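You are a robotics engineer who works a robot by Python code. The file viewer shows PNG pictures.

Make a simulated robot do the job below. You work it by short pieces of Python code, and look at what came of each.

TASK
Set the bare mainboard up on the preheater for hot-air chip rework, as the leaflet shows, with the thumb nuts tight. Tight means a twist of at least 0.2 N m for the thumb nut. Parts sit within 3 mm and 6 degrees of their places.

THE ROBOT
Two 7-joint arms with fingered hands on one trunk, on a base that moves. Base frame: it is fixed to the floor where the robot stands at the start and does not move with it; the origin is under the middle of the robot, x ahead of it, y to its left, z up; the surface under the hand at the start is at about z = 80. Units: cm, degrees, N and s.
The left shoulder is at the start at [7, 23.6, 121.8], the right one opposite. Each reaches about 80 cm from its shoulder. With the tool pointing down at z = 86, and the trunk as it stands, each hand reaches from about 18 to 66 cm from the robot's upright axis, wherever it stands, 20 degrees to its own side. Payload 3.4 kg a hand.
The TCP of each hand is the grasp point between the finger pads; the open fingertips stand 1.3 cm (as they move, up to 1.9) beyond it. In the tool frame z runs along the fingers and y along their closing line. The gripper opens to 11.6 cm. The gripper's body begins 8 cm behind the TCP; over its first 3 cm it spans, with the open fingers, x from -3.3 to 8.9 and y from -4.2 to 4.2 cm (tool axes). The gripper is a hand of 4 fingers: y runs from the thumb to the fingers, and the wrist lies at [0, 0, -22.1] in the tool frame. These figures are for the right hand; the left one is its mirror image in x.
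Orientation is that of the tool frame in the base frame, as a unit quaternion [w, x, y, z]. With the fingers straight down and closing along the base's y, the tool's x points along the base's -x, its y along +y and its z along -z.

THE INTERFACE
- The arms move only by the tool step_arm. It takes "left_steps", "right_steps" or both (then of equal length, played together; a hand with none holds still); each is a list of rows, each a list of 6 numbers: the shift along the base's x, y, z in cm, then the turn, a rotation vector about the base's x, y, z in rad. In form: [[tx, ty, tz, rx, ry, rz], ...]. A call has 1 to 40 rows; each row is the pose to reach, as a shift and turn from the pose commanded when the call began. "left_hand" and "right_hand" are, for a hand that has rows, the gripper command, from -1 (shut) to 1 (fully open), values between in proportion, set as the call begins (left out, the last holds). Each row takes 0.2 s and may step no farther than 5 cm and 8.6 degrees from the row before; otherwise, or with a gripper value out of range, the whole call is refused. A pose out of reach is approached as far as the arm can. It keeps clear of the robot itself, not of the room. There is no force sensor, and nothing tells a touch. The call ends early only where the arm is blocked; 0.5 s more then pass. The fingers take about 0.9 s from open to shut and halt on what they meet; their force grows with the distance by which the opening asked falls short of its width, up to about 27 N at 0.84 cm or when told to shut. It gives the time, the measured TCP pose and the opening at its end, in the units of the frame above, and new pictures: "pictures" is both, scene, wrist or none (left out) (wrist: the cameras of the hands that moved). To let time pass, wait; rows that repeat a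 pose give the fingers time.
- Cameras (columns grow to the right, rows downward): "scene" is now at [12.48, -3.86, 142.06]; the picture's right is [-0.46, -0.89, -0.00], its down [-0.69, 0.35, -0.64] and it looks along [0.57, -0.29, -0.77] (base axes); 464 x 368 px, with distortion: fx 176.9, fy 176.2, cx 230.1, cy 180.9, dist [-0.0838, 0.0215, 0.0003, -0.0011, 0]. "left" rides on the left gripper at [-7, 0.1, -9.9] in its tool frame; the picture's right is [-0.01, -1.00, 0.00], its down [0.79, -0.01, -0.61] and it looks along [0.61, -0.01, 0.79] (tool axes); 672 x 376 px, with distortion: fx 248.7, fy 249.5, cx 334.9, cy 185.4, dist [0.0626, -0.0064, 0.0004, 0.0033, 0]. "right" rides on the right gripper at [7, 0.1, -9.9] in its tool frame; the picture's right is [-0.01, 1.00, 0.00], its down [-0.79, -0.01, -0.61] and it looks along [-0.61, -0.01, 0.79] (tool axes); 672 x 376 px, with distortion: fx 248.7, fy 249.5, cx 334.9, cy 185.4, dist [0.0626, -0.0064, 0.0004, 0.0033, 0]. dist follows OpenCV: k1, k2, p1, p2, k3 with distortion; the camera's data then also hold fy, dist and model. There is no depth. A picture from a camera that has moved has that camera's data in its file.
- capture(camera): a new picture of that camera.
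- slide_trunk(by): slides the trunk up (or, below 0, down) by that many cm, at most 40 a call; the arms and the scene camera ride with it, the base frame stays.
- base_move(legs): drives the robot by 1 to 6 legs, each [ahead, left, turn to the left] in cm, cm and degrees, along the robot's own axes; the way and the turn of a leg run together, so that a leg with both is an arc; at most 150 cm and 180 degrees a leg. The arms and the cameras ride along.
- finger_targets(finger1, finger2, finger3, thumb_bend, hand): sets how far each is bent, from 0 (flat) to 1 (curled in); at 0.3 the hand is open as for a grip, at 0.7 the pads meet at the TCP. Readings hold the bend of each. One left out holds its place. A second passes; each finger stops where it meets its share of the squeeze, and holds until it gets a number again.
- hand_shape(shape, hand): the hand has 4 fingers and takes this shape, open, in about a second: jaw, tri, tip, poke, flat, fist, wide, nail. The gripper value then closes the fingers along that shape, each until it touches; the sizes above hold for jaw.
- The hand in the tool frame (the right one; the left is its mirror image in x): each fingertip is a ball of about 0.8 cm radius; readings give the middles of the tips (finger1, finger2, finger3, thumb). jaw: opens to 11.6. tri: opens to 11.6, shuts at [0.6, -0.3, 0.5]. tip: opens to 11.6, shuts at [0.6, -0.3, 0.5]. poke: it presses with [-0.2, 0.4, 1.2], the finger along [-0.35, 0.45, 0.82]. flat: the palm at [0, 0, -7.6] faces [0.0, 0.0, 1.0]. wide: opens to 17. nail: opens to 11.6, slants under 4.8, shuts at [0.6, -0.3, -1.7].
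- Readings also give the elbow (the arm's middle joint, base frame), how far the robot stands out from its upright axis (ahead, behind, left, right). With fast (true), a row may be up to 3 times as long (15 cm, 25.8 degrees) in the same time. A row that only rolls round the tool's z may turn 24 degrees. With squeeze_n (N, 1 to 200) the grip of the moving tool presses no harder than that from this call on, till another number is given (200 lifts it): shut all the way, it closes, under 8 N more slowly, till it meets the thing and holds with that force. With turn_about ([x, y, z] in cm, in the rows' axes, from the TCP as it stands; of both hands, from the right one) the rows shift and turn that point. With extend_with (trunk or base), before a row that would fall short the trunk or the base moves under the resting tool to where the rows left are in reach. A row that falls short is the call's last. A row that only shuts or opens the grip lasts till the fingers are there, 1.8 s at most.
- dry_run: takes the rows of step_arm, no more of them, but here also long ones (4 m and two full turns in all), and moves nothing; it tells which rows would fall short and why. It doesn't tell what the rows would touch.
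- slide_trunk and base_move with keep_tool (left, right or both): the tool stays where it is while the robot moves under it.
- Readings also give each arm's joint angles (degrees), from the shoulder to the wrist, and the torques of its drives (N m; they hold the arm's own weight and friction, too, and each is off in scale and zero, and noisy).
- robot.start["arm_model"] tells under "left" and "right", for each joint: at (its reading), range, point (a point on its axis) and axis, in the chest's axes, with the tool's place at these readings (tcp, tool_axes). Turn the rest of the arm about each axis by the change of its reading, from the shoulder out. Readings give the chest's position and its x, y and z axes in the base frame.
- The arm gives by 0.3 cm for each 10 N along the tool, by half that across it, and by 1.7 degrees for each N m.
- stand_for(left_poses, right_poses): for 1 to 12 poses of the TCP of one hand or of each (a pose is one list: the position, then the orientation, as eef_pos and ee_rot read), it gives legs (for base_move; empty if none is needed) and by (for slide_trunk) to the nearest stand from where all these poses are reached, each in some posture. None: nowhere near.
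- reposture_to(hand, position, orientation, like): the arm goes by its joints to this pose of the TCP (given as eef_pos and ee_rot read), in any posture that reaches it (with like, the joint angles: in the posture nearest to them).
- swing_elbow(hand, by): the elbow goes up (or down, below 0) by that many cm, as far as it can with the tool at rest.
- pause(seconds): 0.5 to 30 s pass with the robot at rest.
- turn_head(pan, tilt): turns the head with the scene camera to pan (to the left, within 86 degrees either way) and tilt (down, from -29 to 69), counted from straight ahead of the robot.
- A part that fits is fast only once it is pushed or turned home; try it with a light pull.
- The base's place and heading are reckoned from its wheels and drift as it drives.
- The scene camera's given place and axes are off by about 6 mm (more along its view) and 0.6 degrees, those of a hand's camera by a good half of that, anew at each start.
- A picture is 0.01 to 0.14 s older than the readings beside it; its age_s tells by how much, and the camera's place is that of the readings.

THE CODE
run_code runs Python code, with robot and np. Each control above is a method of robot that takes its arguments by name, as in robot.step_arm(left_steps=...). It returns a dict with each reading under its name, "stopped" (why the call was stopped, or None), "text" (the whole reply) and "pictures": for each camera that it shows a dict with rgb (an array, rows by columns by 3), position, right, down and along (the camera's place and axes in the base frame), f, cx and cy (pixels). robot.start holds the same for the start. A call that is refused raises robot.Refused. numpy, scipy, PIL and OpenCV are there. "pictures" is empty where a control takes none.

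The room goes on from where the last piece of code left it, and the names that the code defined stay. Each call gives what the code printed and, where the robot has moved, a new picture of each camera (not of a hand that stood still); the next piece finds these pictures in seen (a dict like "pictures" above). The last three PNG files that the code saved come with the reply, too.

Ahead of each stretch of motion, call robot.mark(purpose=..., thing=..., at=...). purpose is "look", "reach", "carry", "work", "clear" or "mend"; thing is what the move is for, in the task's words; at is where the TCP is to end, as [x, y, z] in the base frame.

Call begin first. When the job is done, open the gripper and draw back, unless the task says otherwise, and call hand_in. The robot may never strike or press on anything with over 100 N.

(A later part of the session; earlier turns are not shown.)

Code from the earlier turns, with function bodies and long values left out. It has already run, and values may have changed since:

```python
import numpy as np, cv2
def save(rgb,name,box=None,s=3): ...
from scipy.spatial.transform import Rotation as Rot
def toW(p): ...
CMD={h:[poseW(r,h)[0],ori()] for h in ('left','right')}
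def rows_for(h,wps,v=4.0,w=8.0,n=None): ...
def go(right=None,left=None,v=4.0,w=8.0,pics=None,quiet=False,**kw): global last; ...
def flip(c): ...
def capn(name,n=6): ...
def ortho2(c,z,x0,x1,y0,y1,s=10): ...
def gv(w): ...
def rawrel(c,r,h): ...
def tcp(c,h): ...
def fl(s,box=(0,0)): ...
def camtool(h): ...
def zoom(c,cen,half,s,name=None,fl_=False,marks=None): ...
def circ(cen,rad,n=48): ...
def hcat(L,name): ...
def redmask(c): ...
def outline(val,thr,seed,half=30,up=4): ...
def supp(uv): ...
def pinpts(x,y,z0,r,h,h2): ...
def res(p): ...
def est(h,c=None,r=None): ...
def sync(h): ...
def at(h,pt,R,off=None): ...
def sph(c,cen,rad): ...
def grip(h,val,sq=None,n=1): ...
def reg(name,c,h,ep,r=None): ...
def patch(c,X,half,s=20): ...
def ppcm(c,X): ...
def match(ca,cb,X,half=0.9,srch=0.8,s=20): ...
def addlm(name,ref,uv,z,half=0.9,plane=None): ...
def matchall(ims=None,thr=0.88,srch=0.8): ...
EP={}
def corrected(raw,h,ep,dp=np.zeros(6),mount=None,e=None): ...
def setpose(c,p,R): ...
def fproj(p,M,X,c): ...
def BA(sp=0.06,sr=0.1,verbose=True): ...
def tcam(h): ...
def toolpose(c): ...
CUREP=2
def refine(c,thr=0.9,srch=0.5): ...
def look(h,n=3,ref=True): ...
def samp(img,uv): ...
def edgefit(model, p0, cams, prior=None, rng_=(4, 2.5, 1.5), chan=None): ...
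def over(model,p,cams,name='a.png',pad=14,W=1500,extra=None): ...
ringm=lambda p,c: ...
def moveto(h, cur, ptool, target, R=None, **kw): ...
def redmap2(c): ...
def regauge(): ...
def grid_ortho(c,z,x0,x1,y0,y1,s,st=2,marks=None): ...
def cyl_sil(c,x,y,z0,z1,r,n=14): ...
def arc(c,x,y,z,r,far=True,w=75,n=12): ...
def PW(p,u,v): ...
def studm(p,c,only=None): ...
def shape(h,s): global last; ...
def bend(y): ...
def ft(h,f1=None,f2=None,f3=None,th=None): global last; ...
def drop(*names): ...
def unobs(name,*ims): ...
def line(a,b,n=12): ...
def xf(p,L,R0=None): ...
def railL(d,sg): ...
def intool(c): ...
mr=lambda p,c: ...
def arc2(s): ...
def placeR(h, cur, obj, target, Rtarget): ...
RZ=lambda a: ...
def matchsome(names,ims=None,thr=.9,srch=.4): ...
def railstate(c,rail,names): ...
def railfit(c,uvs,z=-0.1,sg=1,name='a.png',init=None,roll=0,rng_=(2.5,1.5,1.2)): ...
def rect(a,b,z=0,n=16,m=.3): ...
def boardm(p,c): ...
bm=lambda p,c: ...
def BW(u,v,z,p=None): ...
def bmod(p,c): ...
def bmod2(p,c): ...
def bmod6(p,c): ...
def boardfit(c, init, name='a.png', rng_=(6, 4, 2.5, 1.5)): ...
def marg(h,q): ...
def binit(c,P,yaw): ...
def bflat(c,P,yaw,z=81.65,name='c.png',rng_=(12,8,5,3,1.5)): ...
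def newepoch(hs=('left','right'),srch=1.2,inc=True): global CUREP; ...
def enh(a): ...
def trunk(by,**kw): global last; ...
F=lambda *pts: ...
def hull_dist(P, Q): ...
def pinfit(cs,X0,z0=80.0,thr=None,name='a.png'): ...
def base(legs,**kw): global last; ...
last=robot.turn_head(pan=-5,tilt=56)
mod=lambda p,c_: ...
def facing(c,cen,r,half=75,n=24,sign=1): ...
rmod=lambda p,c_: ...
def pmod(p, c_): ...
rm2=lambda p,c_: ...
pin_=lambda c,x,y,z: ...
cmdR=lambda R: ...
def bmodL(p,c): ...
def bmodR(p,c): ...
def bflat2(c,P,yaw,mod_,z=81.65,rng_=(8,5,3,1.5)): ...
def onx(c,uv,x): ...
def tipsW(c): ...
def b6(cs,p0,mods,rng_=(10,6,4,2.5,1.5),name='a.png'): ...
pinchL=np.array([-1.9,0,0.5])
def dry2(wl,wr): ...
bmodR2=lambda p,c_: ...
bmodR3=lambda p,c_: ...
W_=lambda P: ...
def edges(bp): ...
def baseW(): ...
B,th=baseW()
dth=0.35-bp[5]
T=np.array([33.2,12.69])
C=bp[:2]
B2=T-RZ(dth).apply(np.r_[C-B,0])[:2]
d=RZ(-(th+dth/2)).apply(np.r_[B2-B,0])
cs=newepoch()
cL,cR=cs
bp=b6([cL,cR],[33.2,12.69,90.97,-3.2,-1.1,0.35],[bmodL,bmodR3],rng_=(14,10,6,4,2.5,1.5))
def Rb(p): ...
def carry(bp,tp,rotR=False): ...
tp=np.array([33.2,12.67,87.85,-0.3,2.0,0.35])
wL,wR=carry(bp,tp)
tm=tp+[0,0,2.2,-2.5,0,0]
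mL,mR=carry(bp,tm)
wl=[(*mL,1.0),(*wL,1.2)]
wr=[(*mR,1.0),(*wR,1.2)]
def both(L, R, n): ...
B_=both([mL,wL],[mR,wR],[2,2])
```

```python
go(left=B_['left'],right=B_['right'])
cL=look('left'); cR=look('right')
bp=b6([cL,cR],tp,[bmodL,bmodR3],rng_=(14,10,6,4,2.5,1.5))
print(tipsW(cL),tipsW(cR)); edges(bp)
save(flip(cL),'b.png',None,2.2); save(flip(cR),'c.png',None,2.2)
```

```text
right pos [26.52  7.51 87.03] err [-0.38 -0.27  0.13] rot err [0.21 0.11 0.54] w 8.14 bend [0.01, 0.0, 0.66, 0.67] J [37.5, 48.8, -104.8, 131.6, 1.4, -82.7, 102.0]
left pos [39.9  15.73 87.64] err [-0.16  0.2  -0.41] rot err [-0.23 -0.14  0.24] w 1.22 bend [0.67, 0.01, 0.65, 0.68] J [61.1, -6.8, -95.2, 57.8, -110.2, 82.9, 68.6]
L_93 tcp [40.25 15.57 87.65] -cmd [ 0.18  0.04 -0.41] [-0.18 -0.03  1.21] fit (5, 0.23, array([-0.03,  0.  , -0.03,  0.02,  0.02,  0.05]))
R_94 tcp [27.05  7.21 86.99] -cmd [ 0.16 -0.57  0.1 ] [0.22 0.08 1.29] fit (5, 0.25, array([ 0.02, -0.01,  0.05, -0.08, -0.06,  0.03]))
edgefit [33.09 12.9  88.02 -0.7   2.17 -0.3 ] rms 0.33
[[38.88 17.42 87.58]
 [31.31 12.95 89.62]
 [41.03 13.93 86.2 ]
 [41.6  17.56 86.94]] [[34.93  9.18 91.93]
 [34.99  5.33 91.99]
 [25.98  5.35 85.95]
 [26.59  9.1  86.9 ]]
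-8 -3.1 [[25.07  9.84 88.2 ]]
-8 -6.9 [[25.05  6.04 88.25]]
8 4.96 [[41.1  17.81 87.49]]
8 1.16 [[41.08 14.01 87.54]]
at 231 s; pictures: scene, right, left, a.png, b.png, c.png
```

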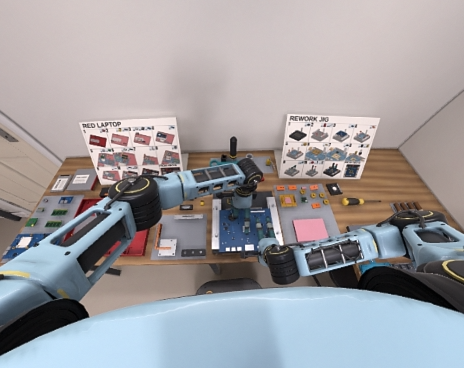

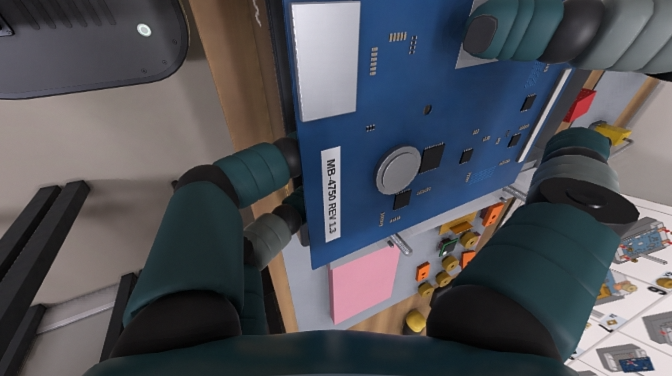

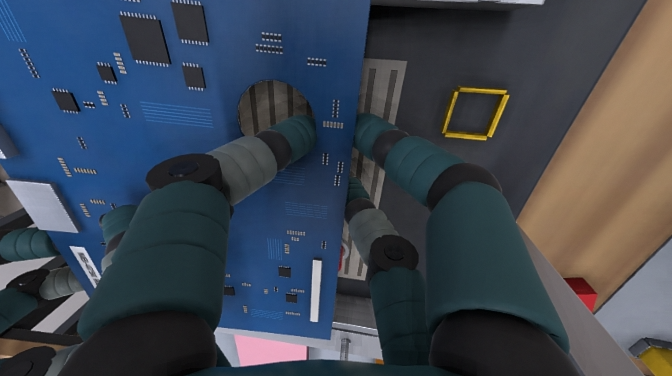

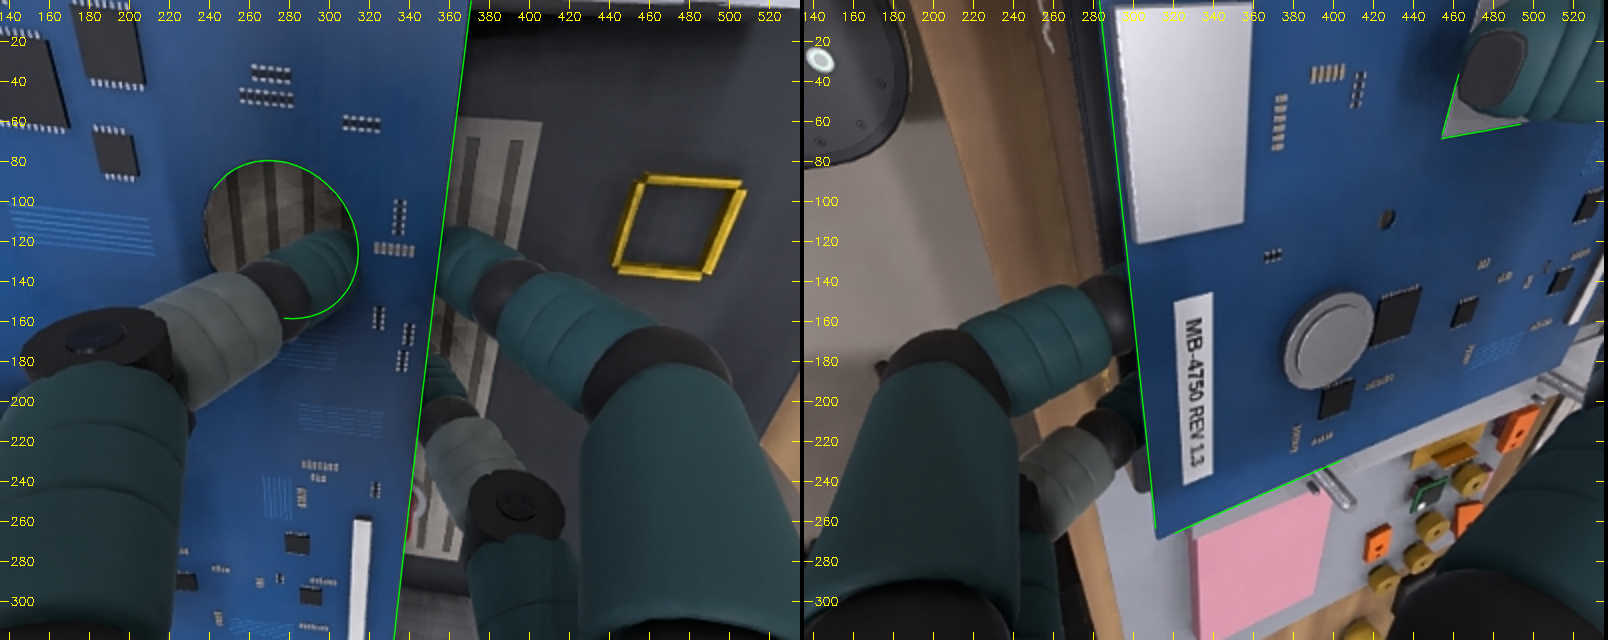

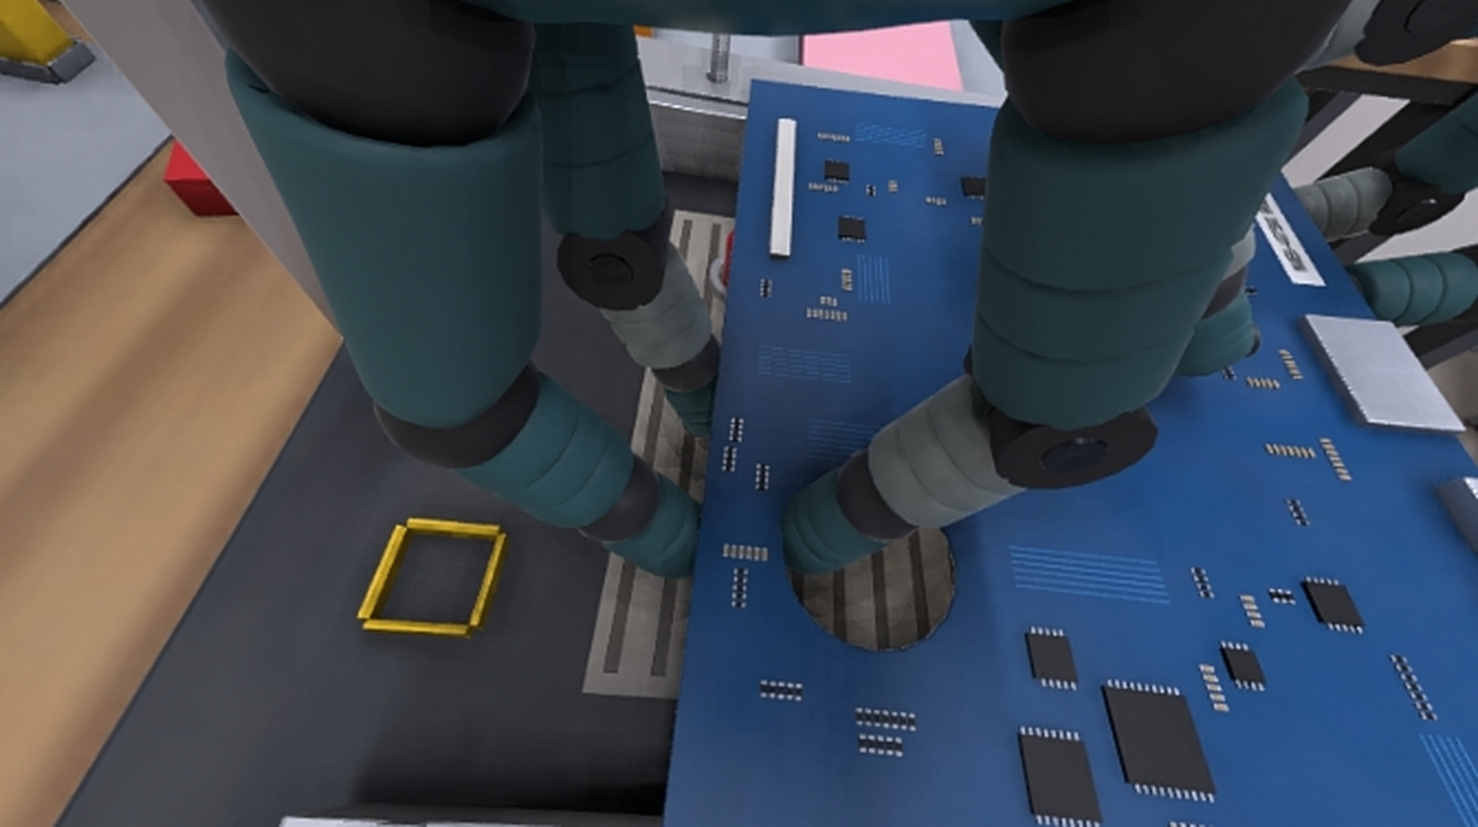

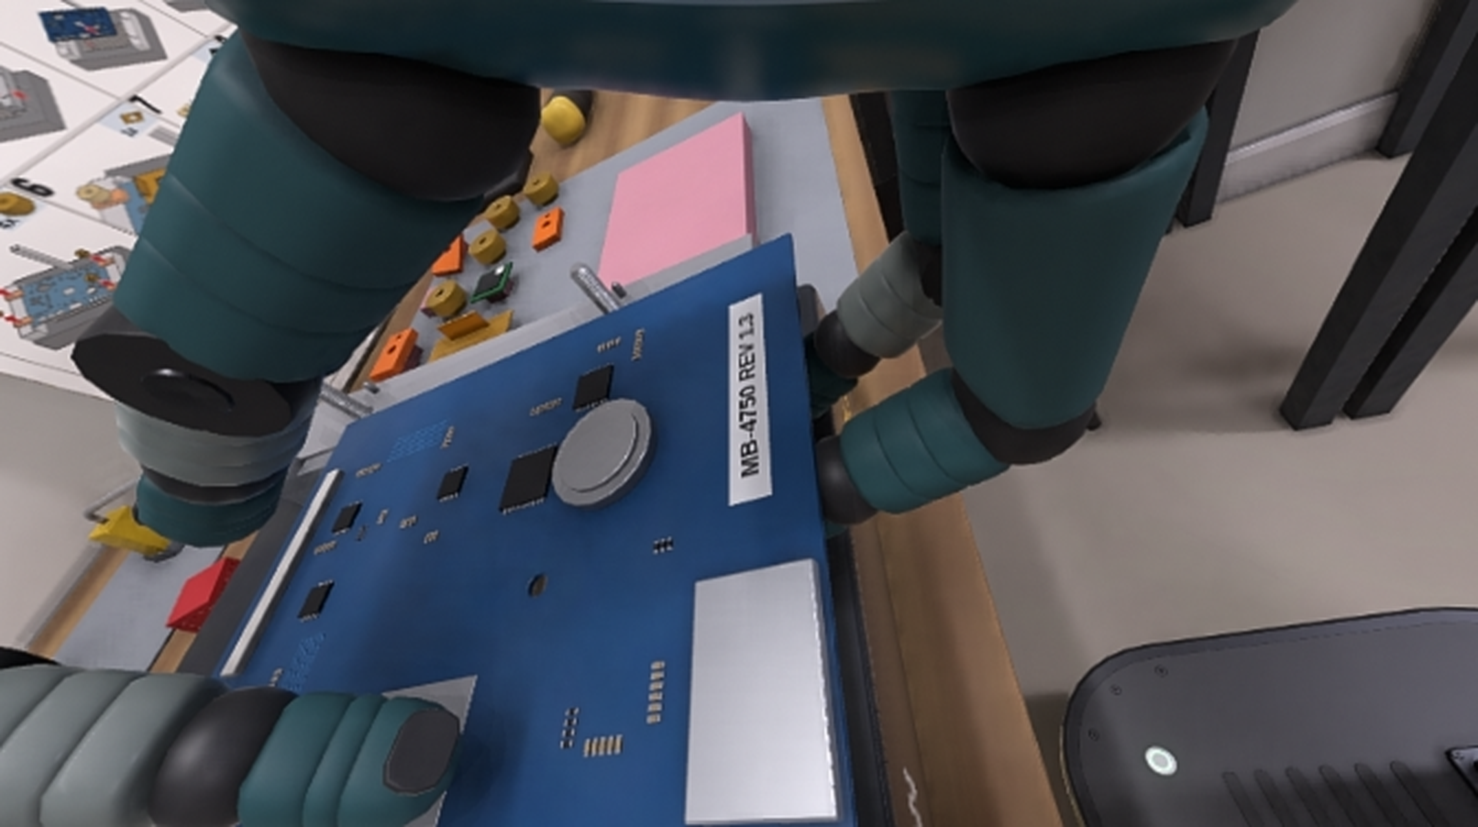

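```python
def carry2(bp,tp,rollR,dzR=0,dzL=0):
    wL,wR=carry(bp,tp); dR=Rb(tp)*Rb(bp).inv(); T=lambda X: dR.apply(X-bp[:3])+tp[:3]
    pt,Rt=toolpose(cR); X=xf(bp,[np.array([[-8,-3.7,-.16]])])[0][0]; loc=Rt.inv().apply(X-pt)
    wR=moveto('right',cR,loc,T(X)+[0,0,dzR],Rot.from_euler('x',rollR,degrees=True)*RZ(tp[5]-bp[5])*Rt); wL[0]=wL[0]+[0,0,dzL]; return wL,wR
mL,mR=carry2(bp,np.array([33.1,12.67,87.6,0,2.2,0.35]),-6)
wL,wR=carry2(bp,np.array([33.1,12.67,87.11,0,2.25,0.35]),-9,-0.15,-0.1)
B_=both([mL,wL],[mR,wR],[2,2]); dry2(B_['left'],B_['right'])
go(left=B_['left'],right=B_['right'])
cL=look('left'); cR=look('right')
bp=b6([cL,cR],[33.1,12.67,87.11,0,2.25,0.35],[bmodL,bmodR3],rng_=(10,6,4,2.5,1.5))
print(tipsW(cL),tipsW(cR)); edges(bp)
save(flip(cL),'b.png',None,2.2); save(flip(cR),'c.png',None,2.2)
```

```text
every row is in reach
left fingertips at the last pose, as now bent (base frame): [[61.0, -0.2, 86.4], [52.9, -3.3, 88.4], [62.6, -4.0, 85.0], [63.7, -0.4, 85.9]]
right fingertips at the last pose, as now bent (base frame): [[56.0, -7.0, 90.8], [55.5, -10.7, 91.5], [46.4, -10.2, 85.5], [47.7, -6.5, 85.9]]
right pos [26.71  7.11 86.31] err [-0.26 -0.2   0.18] rot err [0.37 0.15 0.31] w 8.14 bend [0.01, 0.0, 0.66, 0.67] J [38.0, 42.3, -105.2, 127.2, 4.2, -92.1, 99.2]
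left pos [40.05 15.48 86.99] err [-0.    0.1  -0.08] rot err [-0.62 -0.51  0.46] w 1.19 bend [0.67, 0.01, 0.67, 0.68] J [60.6, -8.7, -95.6, 54.5, -110.5, 82.3, 68.3]
L_95 tcp [40.34 15.26 87.03] -cmd [ 0.29 -0.12 -0.04] [-0.46 -0.48  1.3 ] fit (3, 0.29, array([-0.04,  0.03, -0.03,  0.03,  0.02,  0.02]))
R_96 tcp [27.12  6.74 86.25] -cmd [ 0.15 -0.57  0.12] [0.34 0.06 1.23] fit (1, 0.51, array([ 0.02,  0.01,  0.01, -0.02, -0.03,  0.05]))
edgefit [32.9  12.82 87.25 -0.94  1.14 -2.34] rms 0.41
[[38.82 17.12 86.9 ]
 [31.43 12.51 88.93]
 [40.89 13.55 85.46]
 [41.53 17.3  86.42]] [[34.97  9.53 90.84]
 [35.06  5.74 91.5 ]
 [26.08  4.73 85.51]
 [26.64  8.59 85.86]]
-8 -3.1 [[24.78 10.05 87.3 ]]
-8 -6.9 [[24.62  6.25 87.36]]
8 4.96 [[41.09 17.45 86.85]]
8 1.16 [[40.94 13.65 86.92]]
at 233 s; pictures: scene, right, left, a.png, b.png, c.png
```

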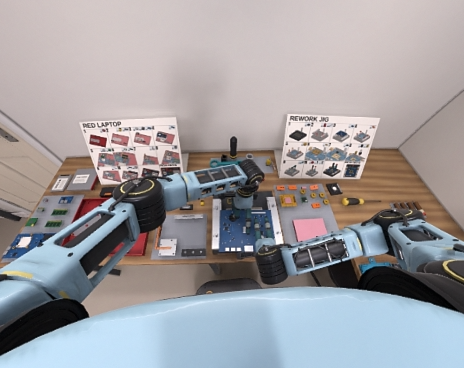

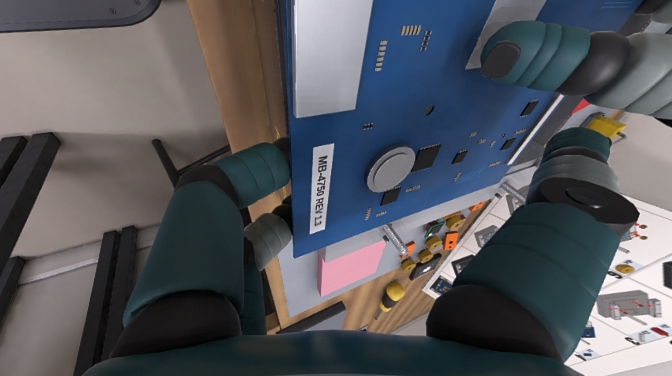

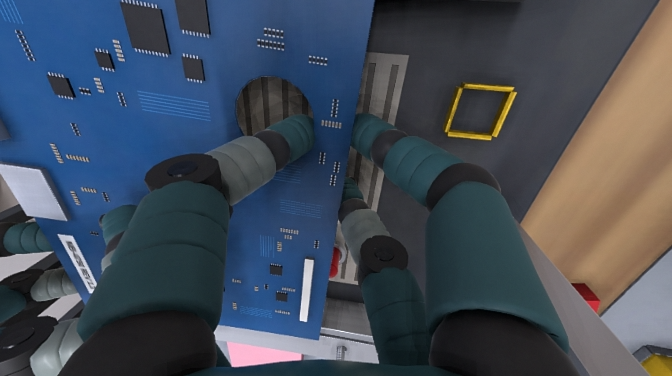

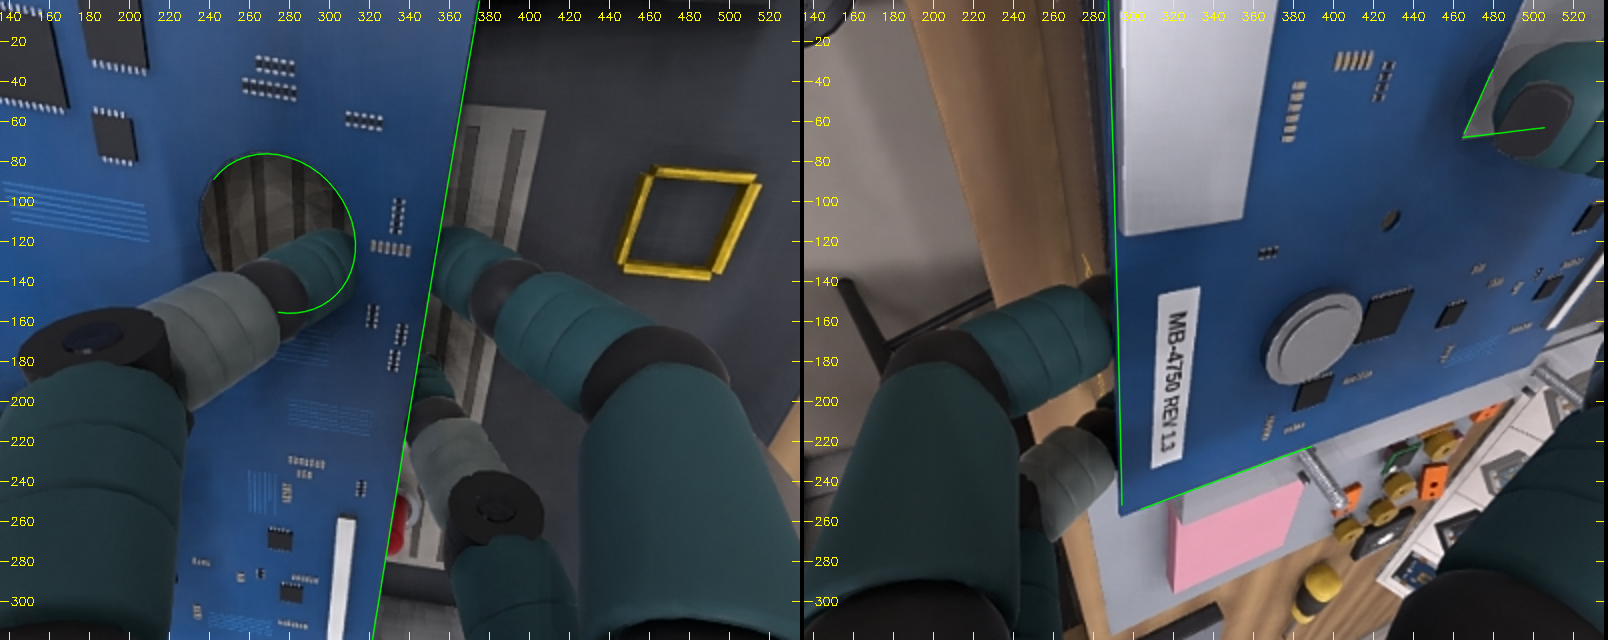

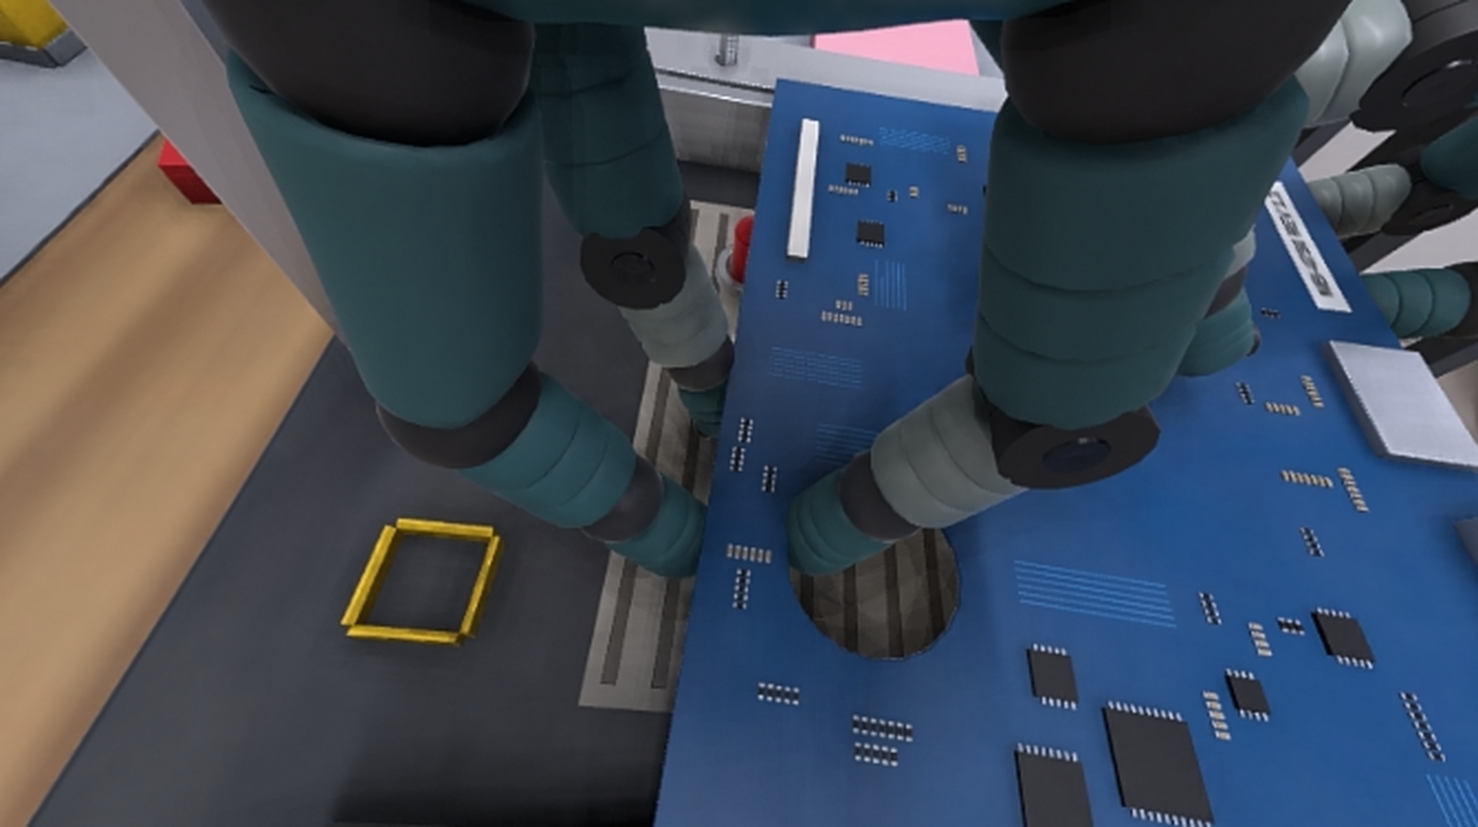

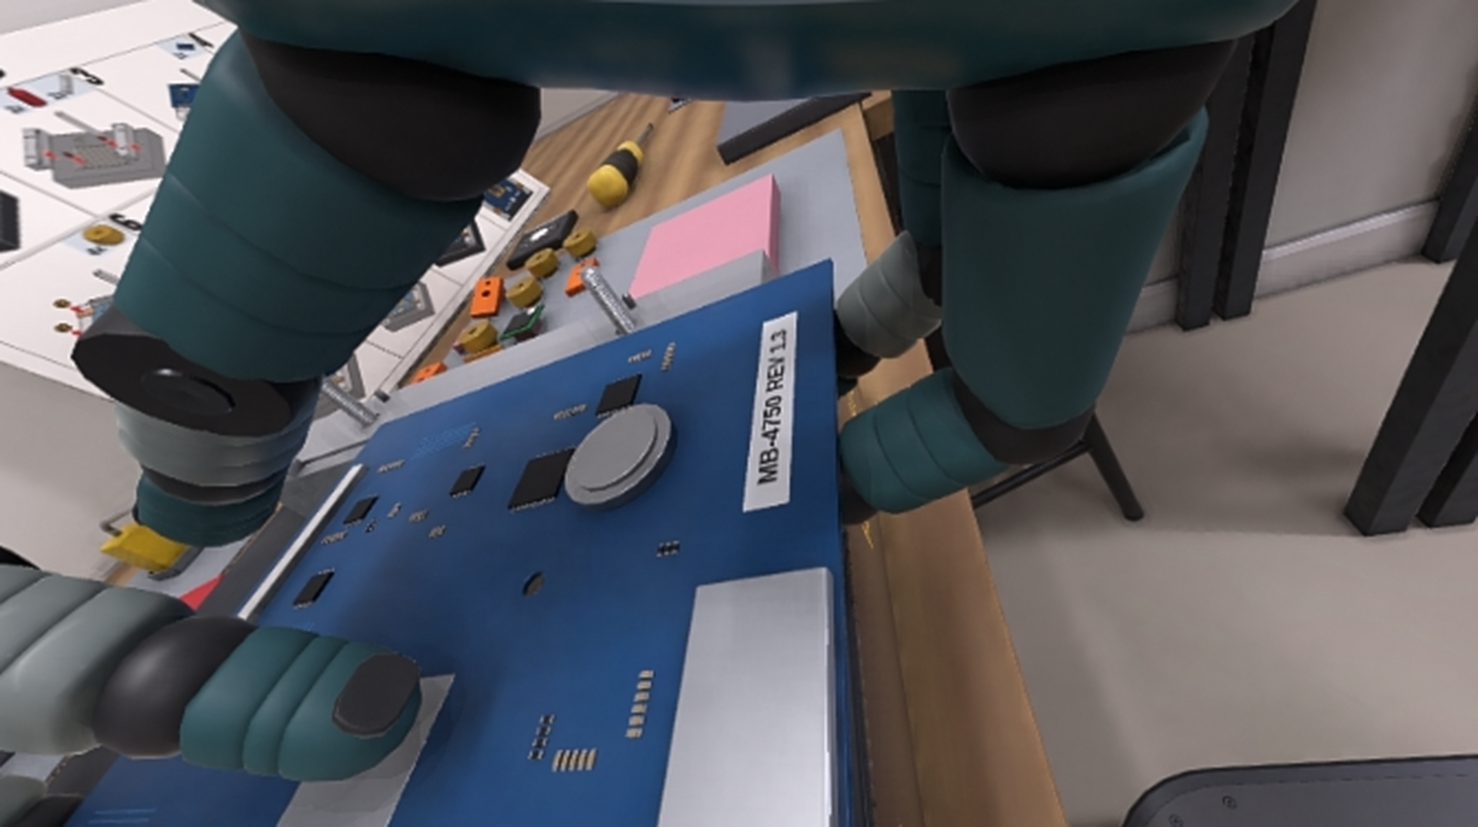

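```python
ft('left',f3=0.55)
cL=look('left'); cR=look('right')
bp=b6([cL,cR],bp,[bmodL,bmodR3],rng_=(10,6,4,2.5,1.5))
print(tipsW(cL),tipsW(cR))
def corners(bp):
    for u,v in ((8,10),(8,-10),(-4.7,10),(-4.7,-10),(-8,-3.7)): print(u,v,xf(bp,[np.array([[u,v,-.16]])])[0])
corners(bp)
```

```text
None [[-1.92, 1.35, 0.54], [1.93, 9.26, -1.09], [1.88, -0.71, 1.37], [-1.87, -1.41, 0.7]] [0.67, 0.01, 0.66, 0.68] 1.22
L_97 tcp [40.28 15.25 86.98] -cmd [ 0.23 -0.13 -0.09] [-0.51 -0.4   1.22] fit (3, 0.23, array([ 0.06,  0.  ,  0.05, -0.03, -0.03,  0.03]))
R_98 tcp [27.23  6.76 86.31] -cmd [ 0.26 -0.55  0.18] [0.32 0.11 1.21] fit (4, 0.3, array([-0.01, -0.01,  0.01, -0.03, -0.01, -0.01]))
edgefit [32.87 12.88 87.39 -0.52  1.76 -2.46] rms 0.4
[[38.76 17.12 86.85]
 [31.37 12.52 88.89]
 [40.93 13.61 85.31]
 [41.48 17.29 86.37]] [[35.08  9.55 90.9 ]
 [35.17  5.76 91.55]
 [26.18  4.75 85.57]
 [26.75  8.61 85.92]]
8 10 [[41.28 22.52 86.89]]
8 -10 [[40.42  2.54 87.08]]
-4.7 10 [[28.6  23.07 87.28]]
-4.7 -10 [[27.74  3.09 87.47]]
-8 -3.7 [[24.72  9.53 87.51]]
at 234 s; pictures: scene, a.png
```

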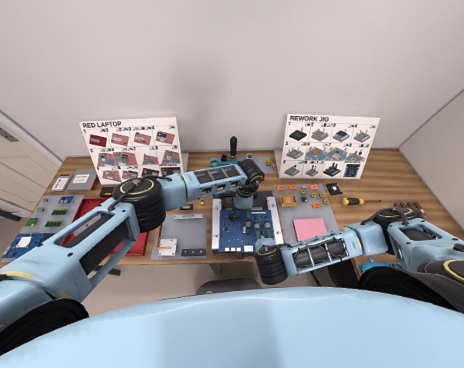

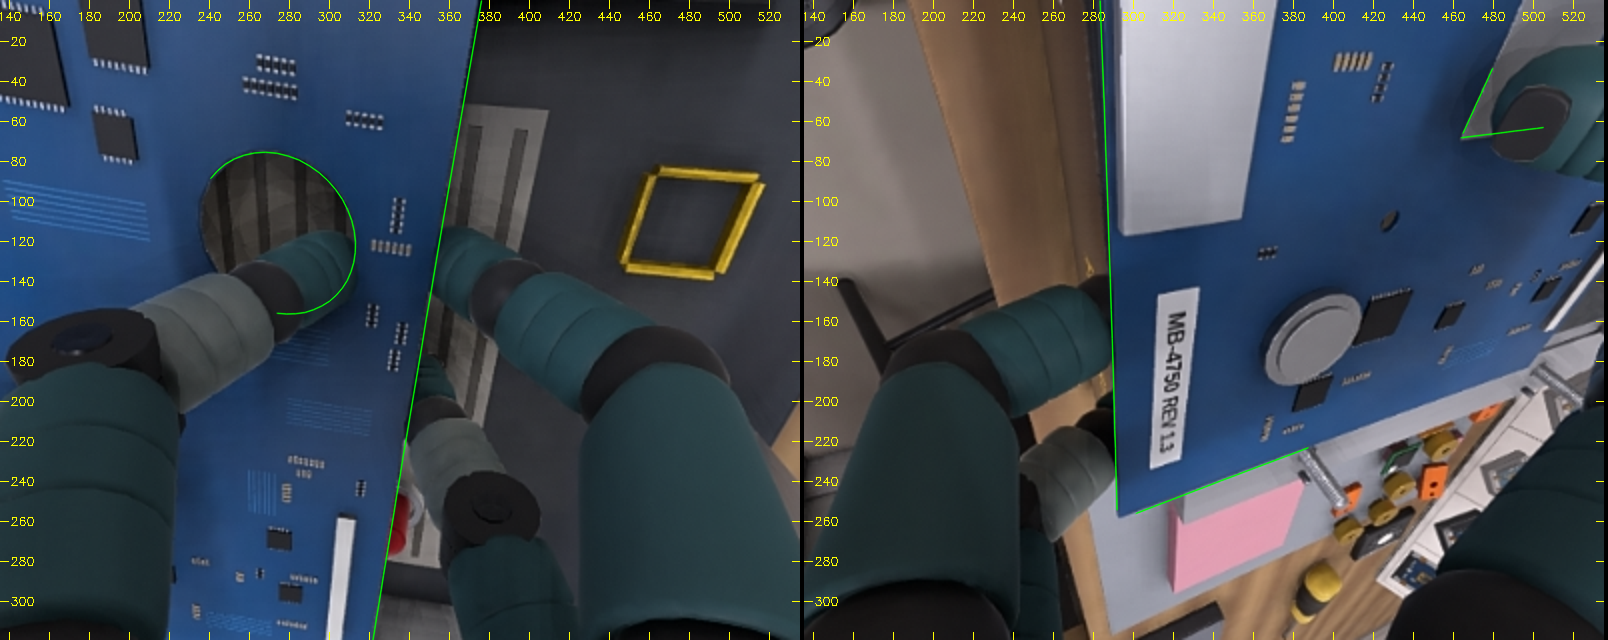

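```python
pL,QL=CMD['left']; pR,QR=CMD['right']
pinW=toolpose(cL)[0]+toolpose(cL)[1].apply(pinchL)
mL=moveto('left',cL,pinchL,pinW+[0,0.2,0.0],RZ(2.5)*toolpose(cL)[1]); wL=[mL[0]+[0,0,-0.3],mL[1]]
mR=[pR+[0.38,-0.55,0.0],RZ(2.5)*QR]; wR=[mR[0]+[0,0,-0.28],mR[1]]
B_=both([mL,wL],[mR,wR],[4,2])
go(left=B_['left'],right=B_['right'])
cL=look('left'); cR=look('right')
bp=b6([cL,cR],[33.1,12.67,87.2,0,2.2,0.0],[bmodL,bmodR3],rng_=(14,10,6,4,2.5,1.5))
print(tipsW(cL),tipsW(cR)); corners(bp)
save(flip(cL),'b.png',None,2.2)
```

```text
right pos [26.89  6.59 86.11] err [-0.47 -0.18  0.26] rot err [0.38 0.15 0.39] w 8.1 bend [0.01, 0.0, 0.66, 0.68] J [39.3, 44.1, -106.5, 127.8, 3.8, -89.8, 97.3]
left pos [40.03 15.38 86.88] err [-0.1  -0.21  0.11] rot err [-0.89 -0.48  0.26] w 1.17 bend [0.66, 0.01, 0.67, 0.68] J [60.4, -8.4, -95.1, 54.3, -110.2, 82.0, 69.9]
L_99 tcp [40.42 15.27 86.92] -cmd [ 0.28 -0.32  0.15] [-0.78 -0.42  1.22] fit (3, 0.17, array([-0.  , -0.06,  0.01, -0.04,  0.  ,  0.02]))
R_100 tcp [27.47  6.13 86.19] -cmd [ 0.12 -0.63  0.34] [0.24 0.09 1.29] fit (1, 0.16, array([-0.  ,  0.  , -0.01,  0.02,  0.01,  0.  ]))
edgefit [32.86 12.76 87.36 -0.6   1.66 -1.46] rms 0.37
[[38.92 17.02 86.67]
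 [31.63 12.16 88.85]
 [40.94 13.62 85.42]
 [41.52 17.36 86.3 ]] [[35.18  9.27 90.78]
 [35.44  5.49 91.44]
 [26.67  4.07 85.52]
 [26.91  7.95 85.8 ]]
8 10 [[41.1  22.55 86.86]]
8 -10 [[40.6   2.56 87.08]]
-4.7 10 [[28.41 22.88 87.23]]
-4.7 -10 [[27.91  2.88 87.44]]
-8 -3.7 [[24.77  9.26 87.47]]
at 237 s; pictures: scene, right, a.png, b.png
```

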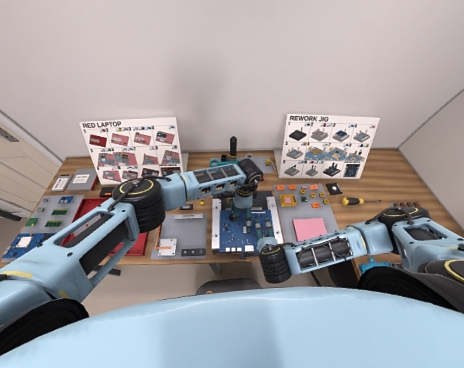

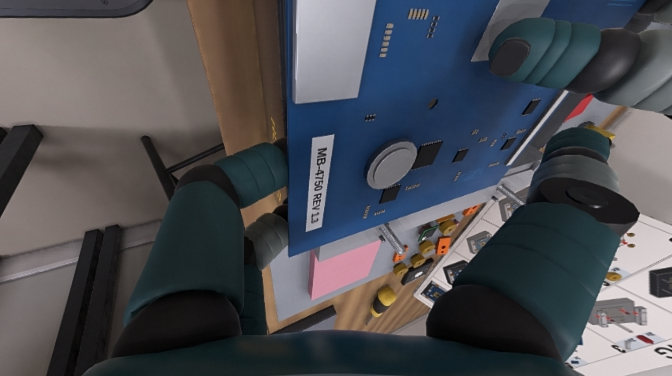

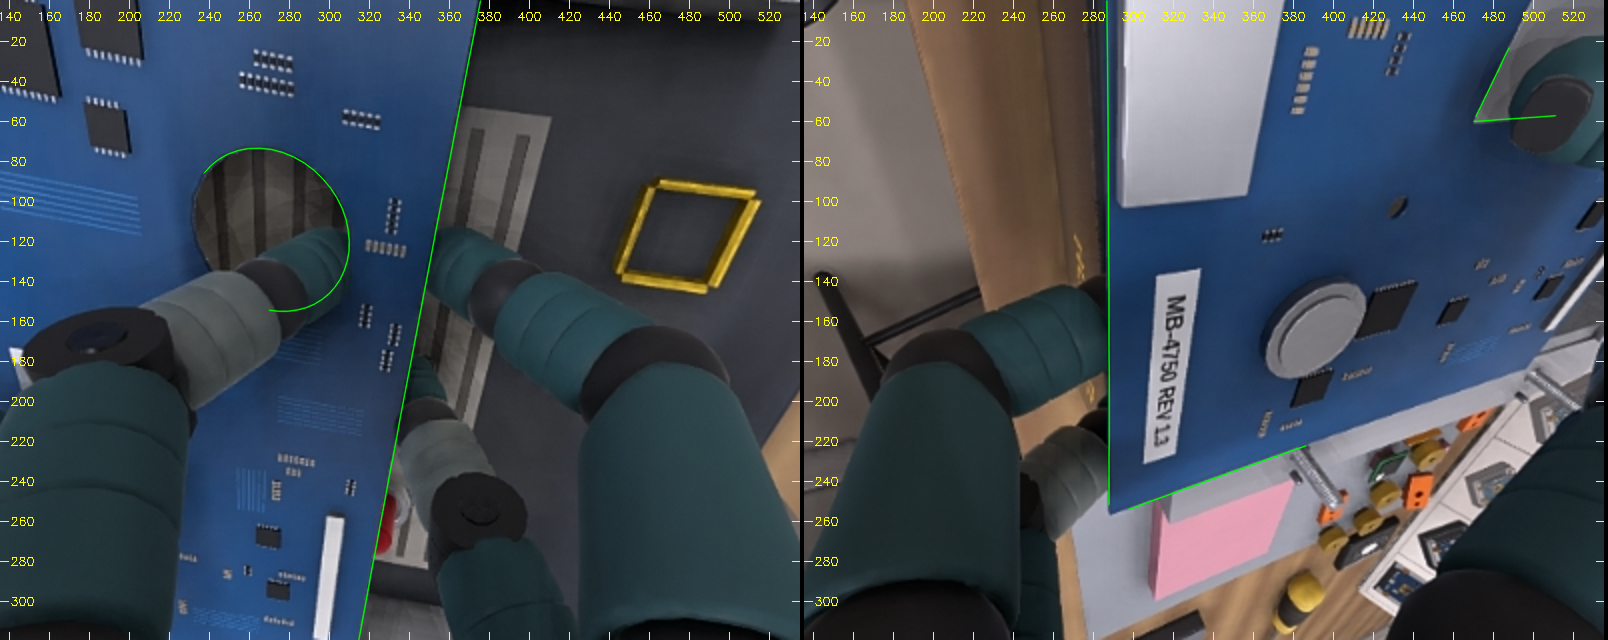

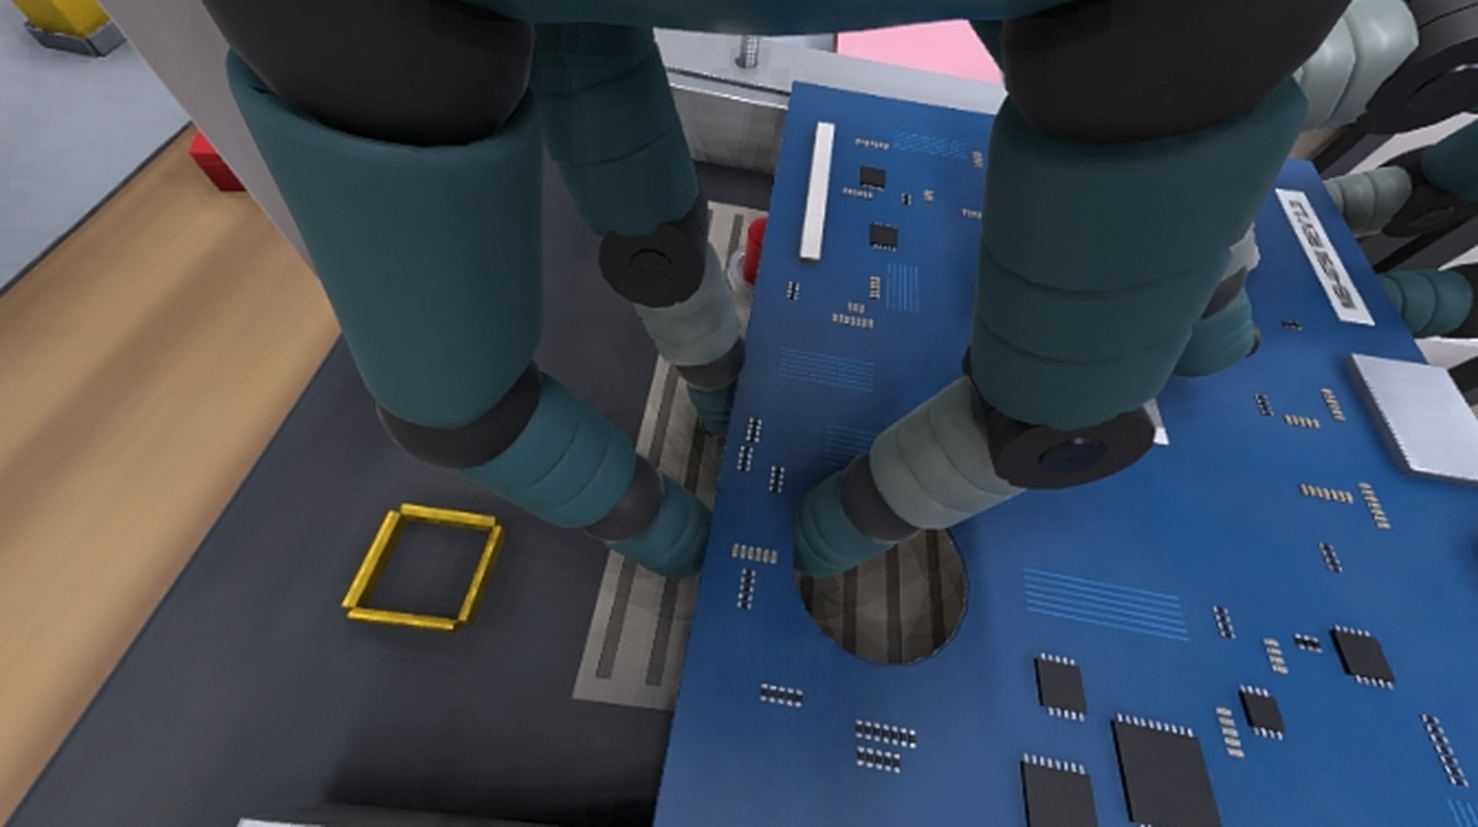

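```python
pL,QL=CMD['left']
go(left=[(pL+[0,0,1.0],QL,0.35),(pL+[0,0,1.0],QL),(pL+[0,0,1.0],QL)])
cL=look('left'); cR=look('right')
bp=b6([cL,cR],bp+[0,0,.2,0,-1,0],[bmodL,bmodR3],rng_=(14,10,6,4,2.5,1.5))
print(last['left_fingertips']); print(tipsW(cL),tipsW(cR)); corners(bp)
save(flip(cL),'b.png',None,2.2)
```

```text
left pos [39.81 15.52 87.25] err [-0.33 -0.07 -0.52] rot err [-0.04 -0.11  0.06] w 1.28 bend [0.67, 0.01, 0.59, 0.68] J [60.9, -8.1, -95.1, 55.6, -110.0, 83.3, 70.6]
L_101 tcp [40.25 15.45 87.38] -cmd [ 0.12 -0.14 -0.39] [0.09 0.02 1.13] fit (5, 0.12, array([-0.03,  0.06, -0.03,  0.05,  0.02, -0.  ]))
R_102 tcp [27.47  6.25 86.12] -cmd [ 0.11 -0.51  0.27] [0.23 0.06 1.18] fit (1, 0.31, array([ 0.01,  0.  ,  0.02, -0.03, -0.03,  0.02]))
edgefit [32.95 12.94 87.35 -0.54 -0.11 -0.49] rms 0.4
[[-1.86, 1.33, 0.53], [1.93, 9.26, -1.09], [1.85, -1.66, 1.4], [-1.91, -1.48, 0.69]]
[[38.68 17.19 87.28]
 [31.47 12.32 89.33]
 [41.88 14.   85.54]
 [41.42 17.59 86.78]] [[35.18  9.38 90.71]
 [35.43  5.6  91.37]
 [26.44  4.16 85.49]
 [26.91  8.07 85.73]]
8 10 [[41.03 22.87 87.12]]
8 -10 [[40.86  2.87 87.3 ]]
-4.7 10 [[28.33 22.98 87.09]]
-4.7 -10 [[28.16  2.98 87.28]]
-8 -3.7 [[24.92  9.31 87.21]]
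at 239 s; pictures: scene, left, a.png, b.png
```

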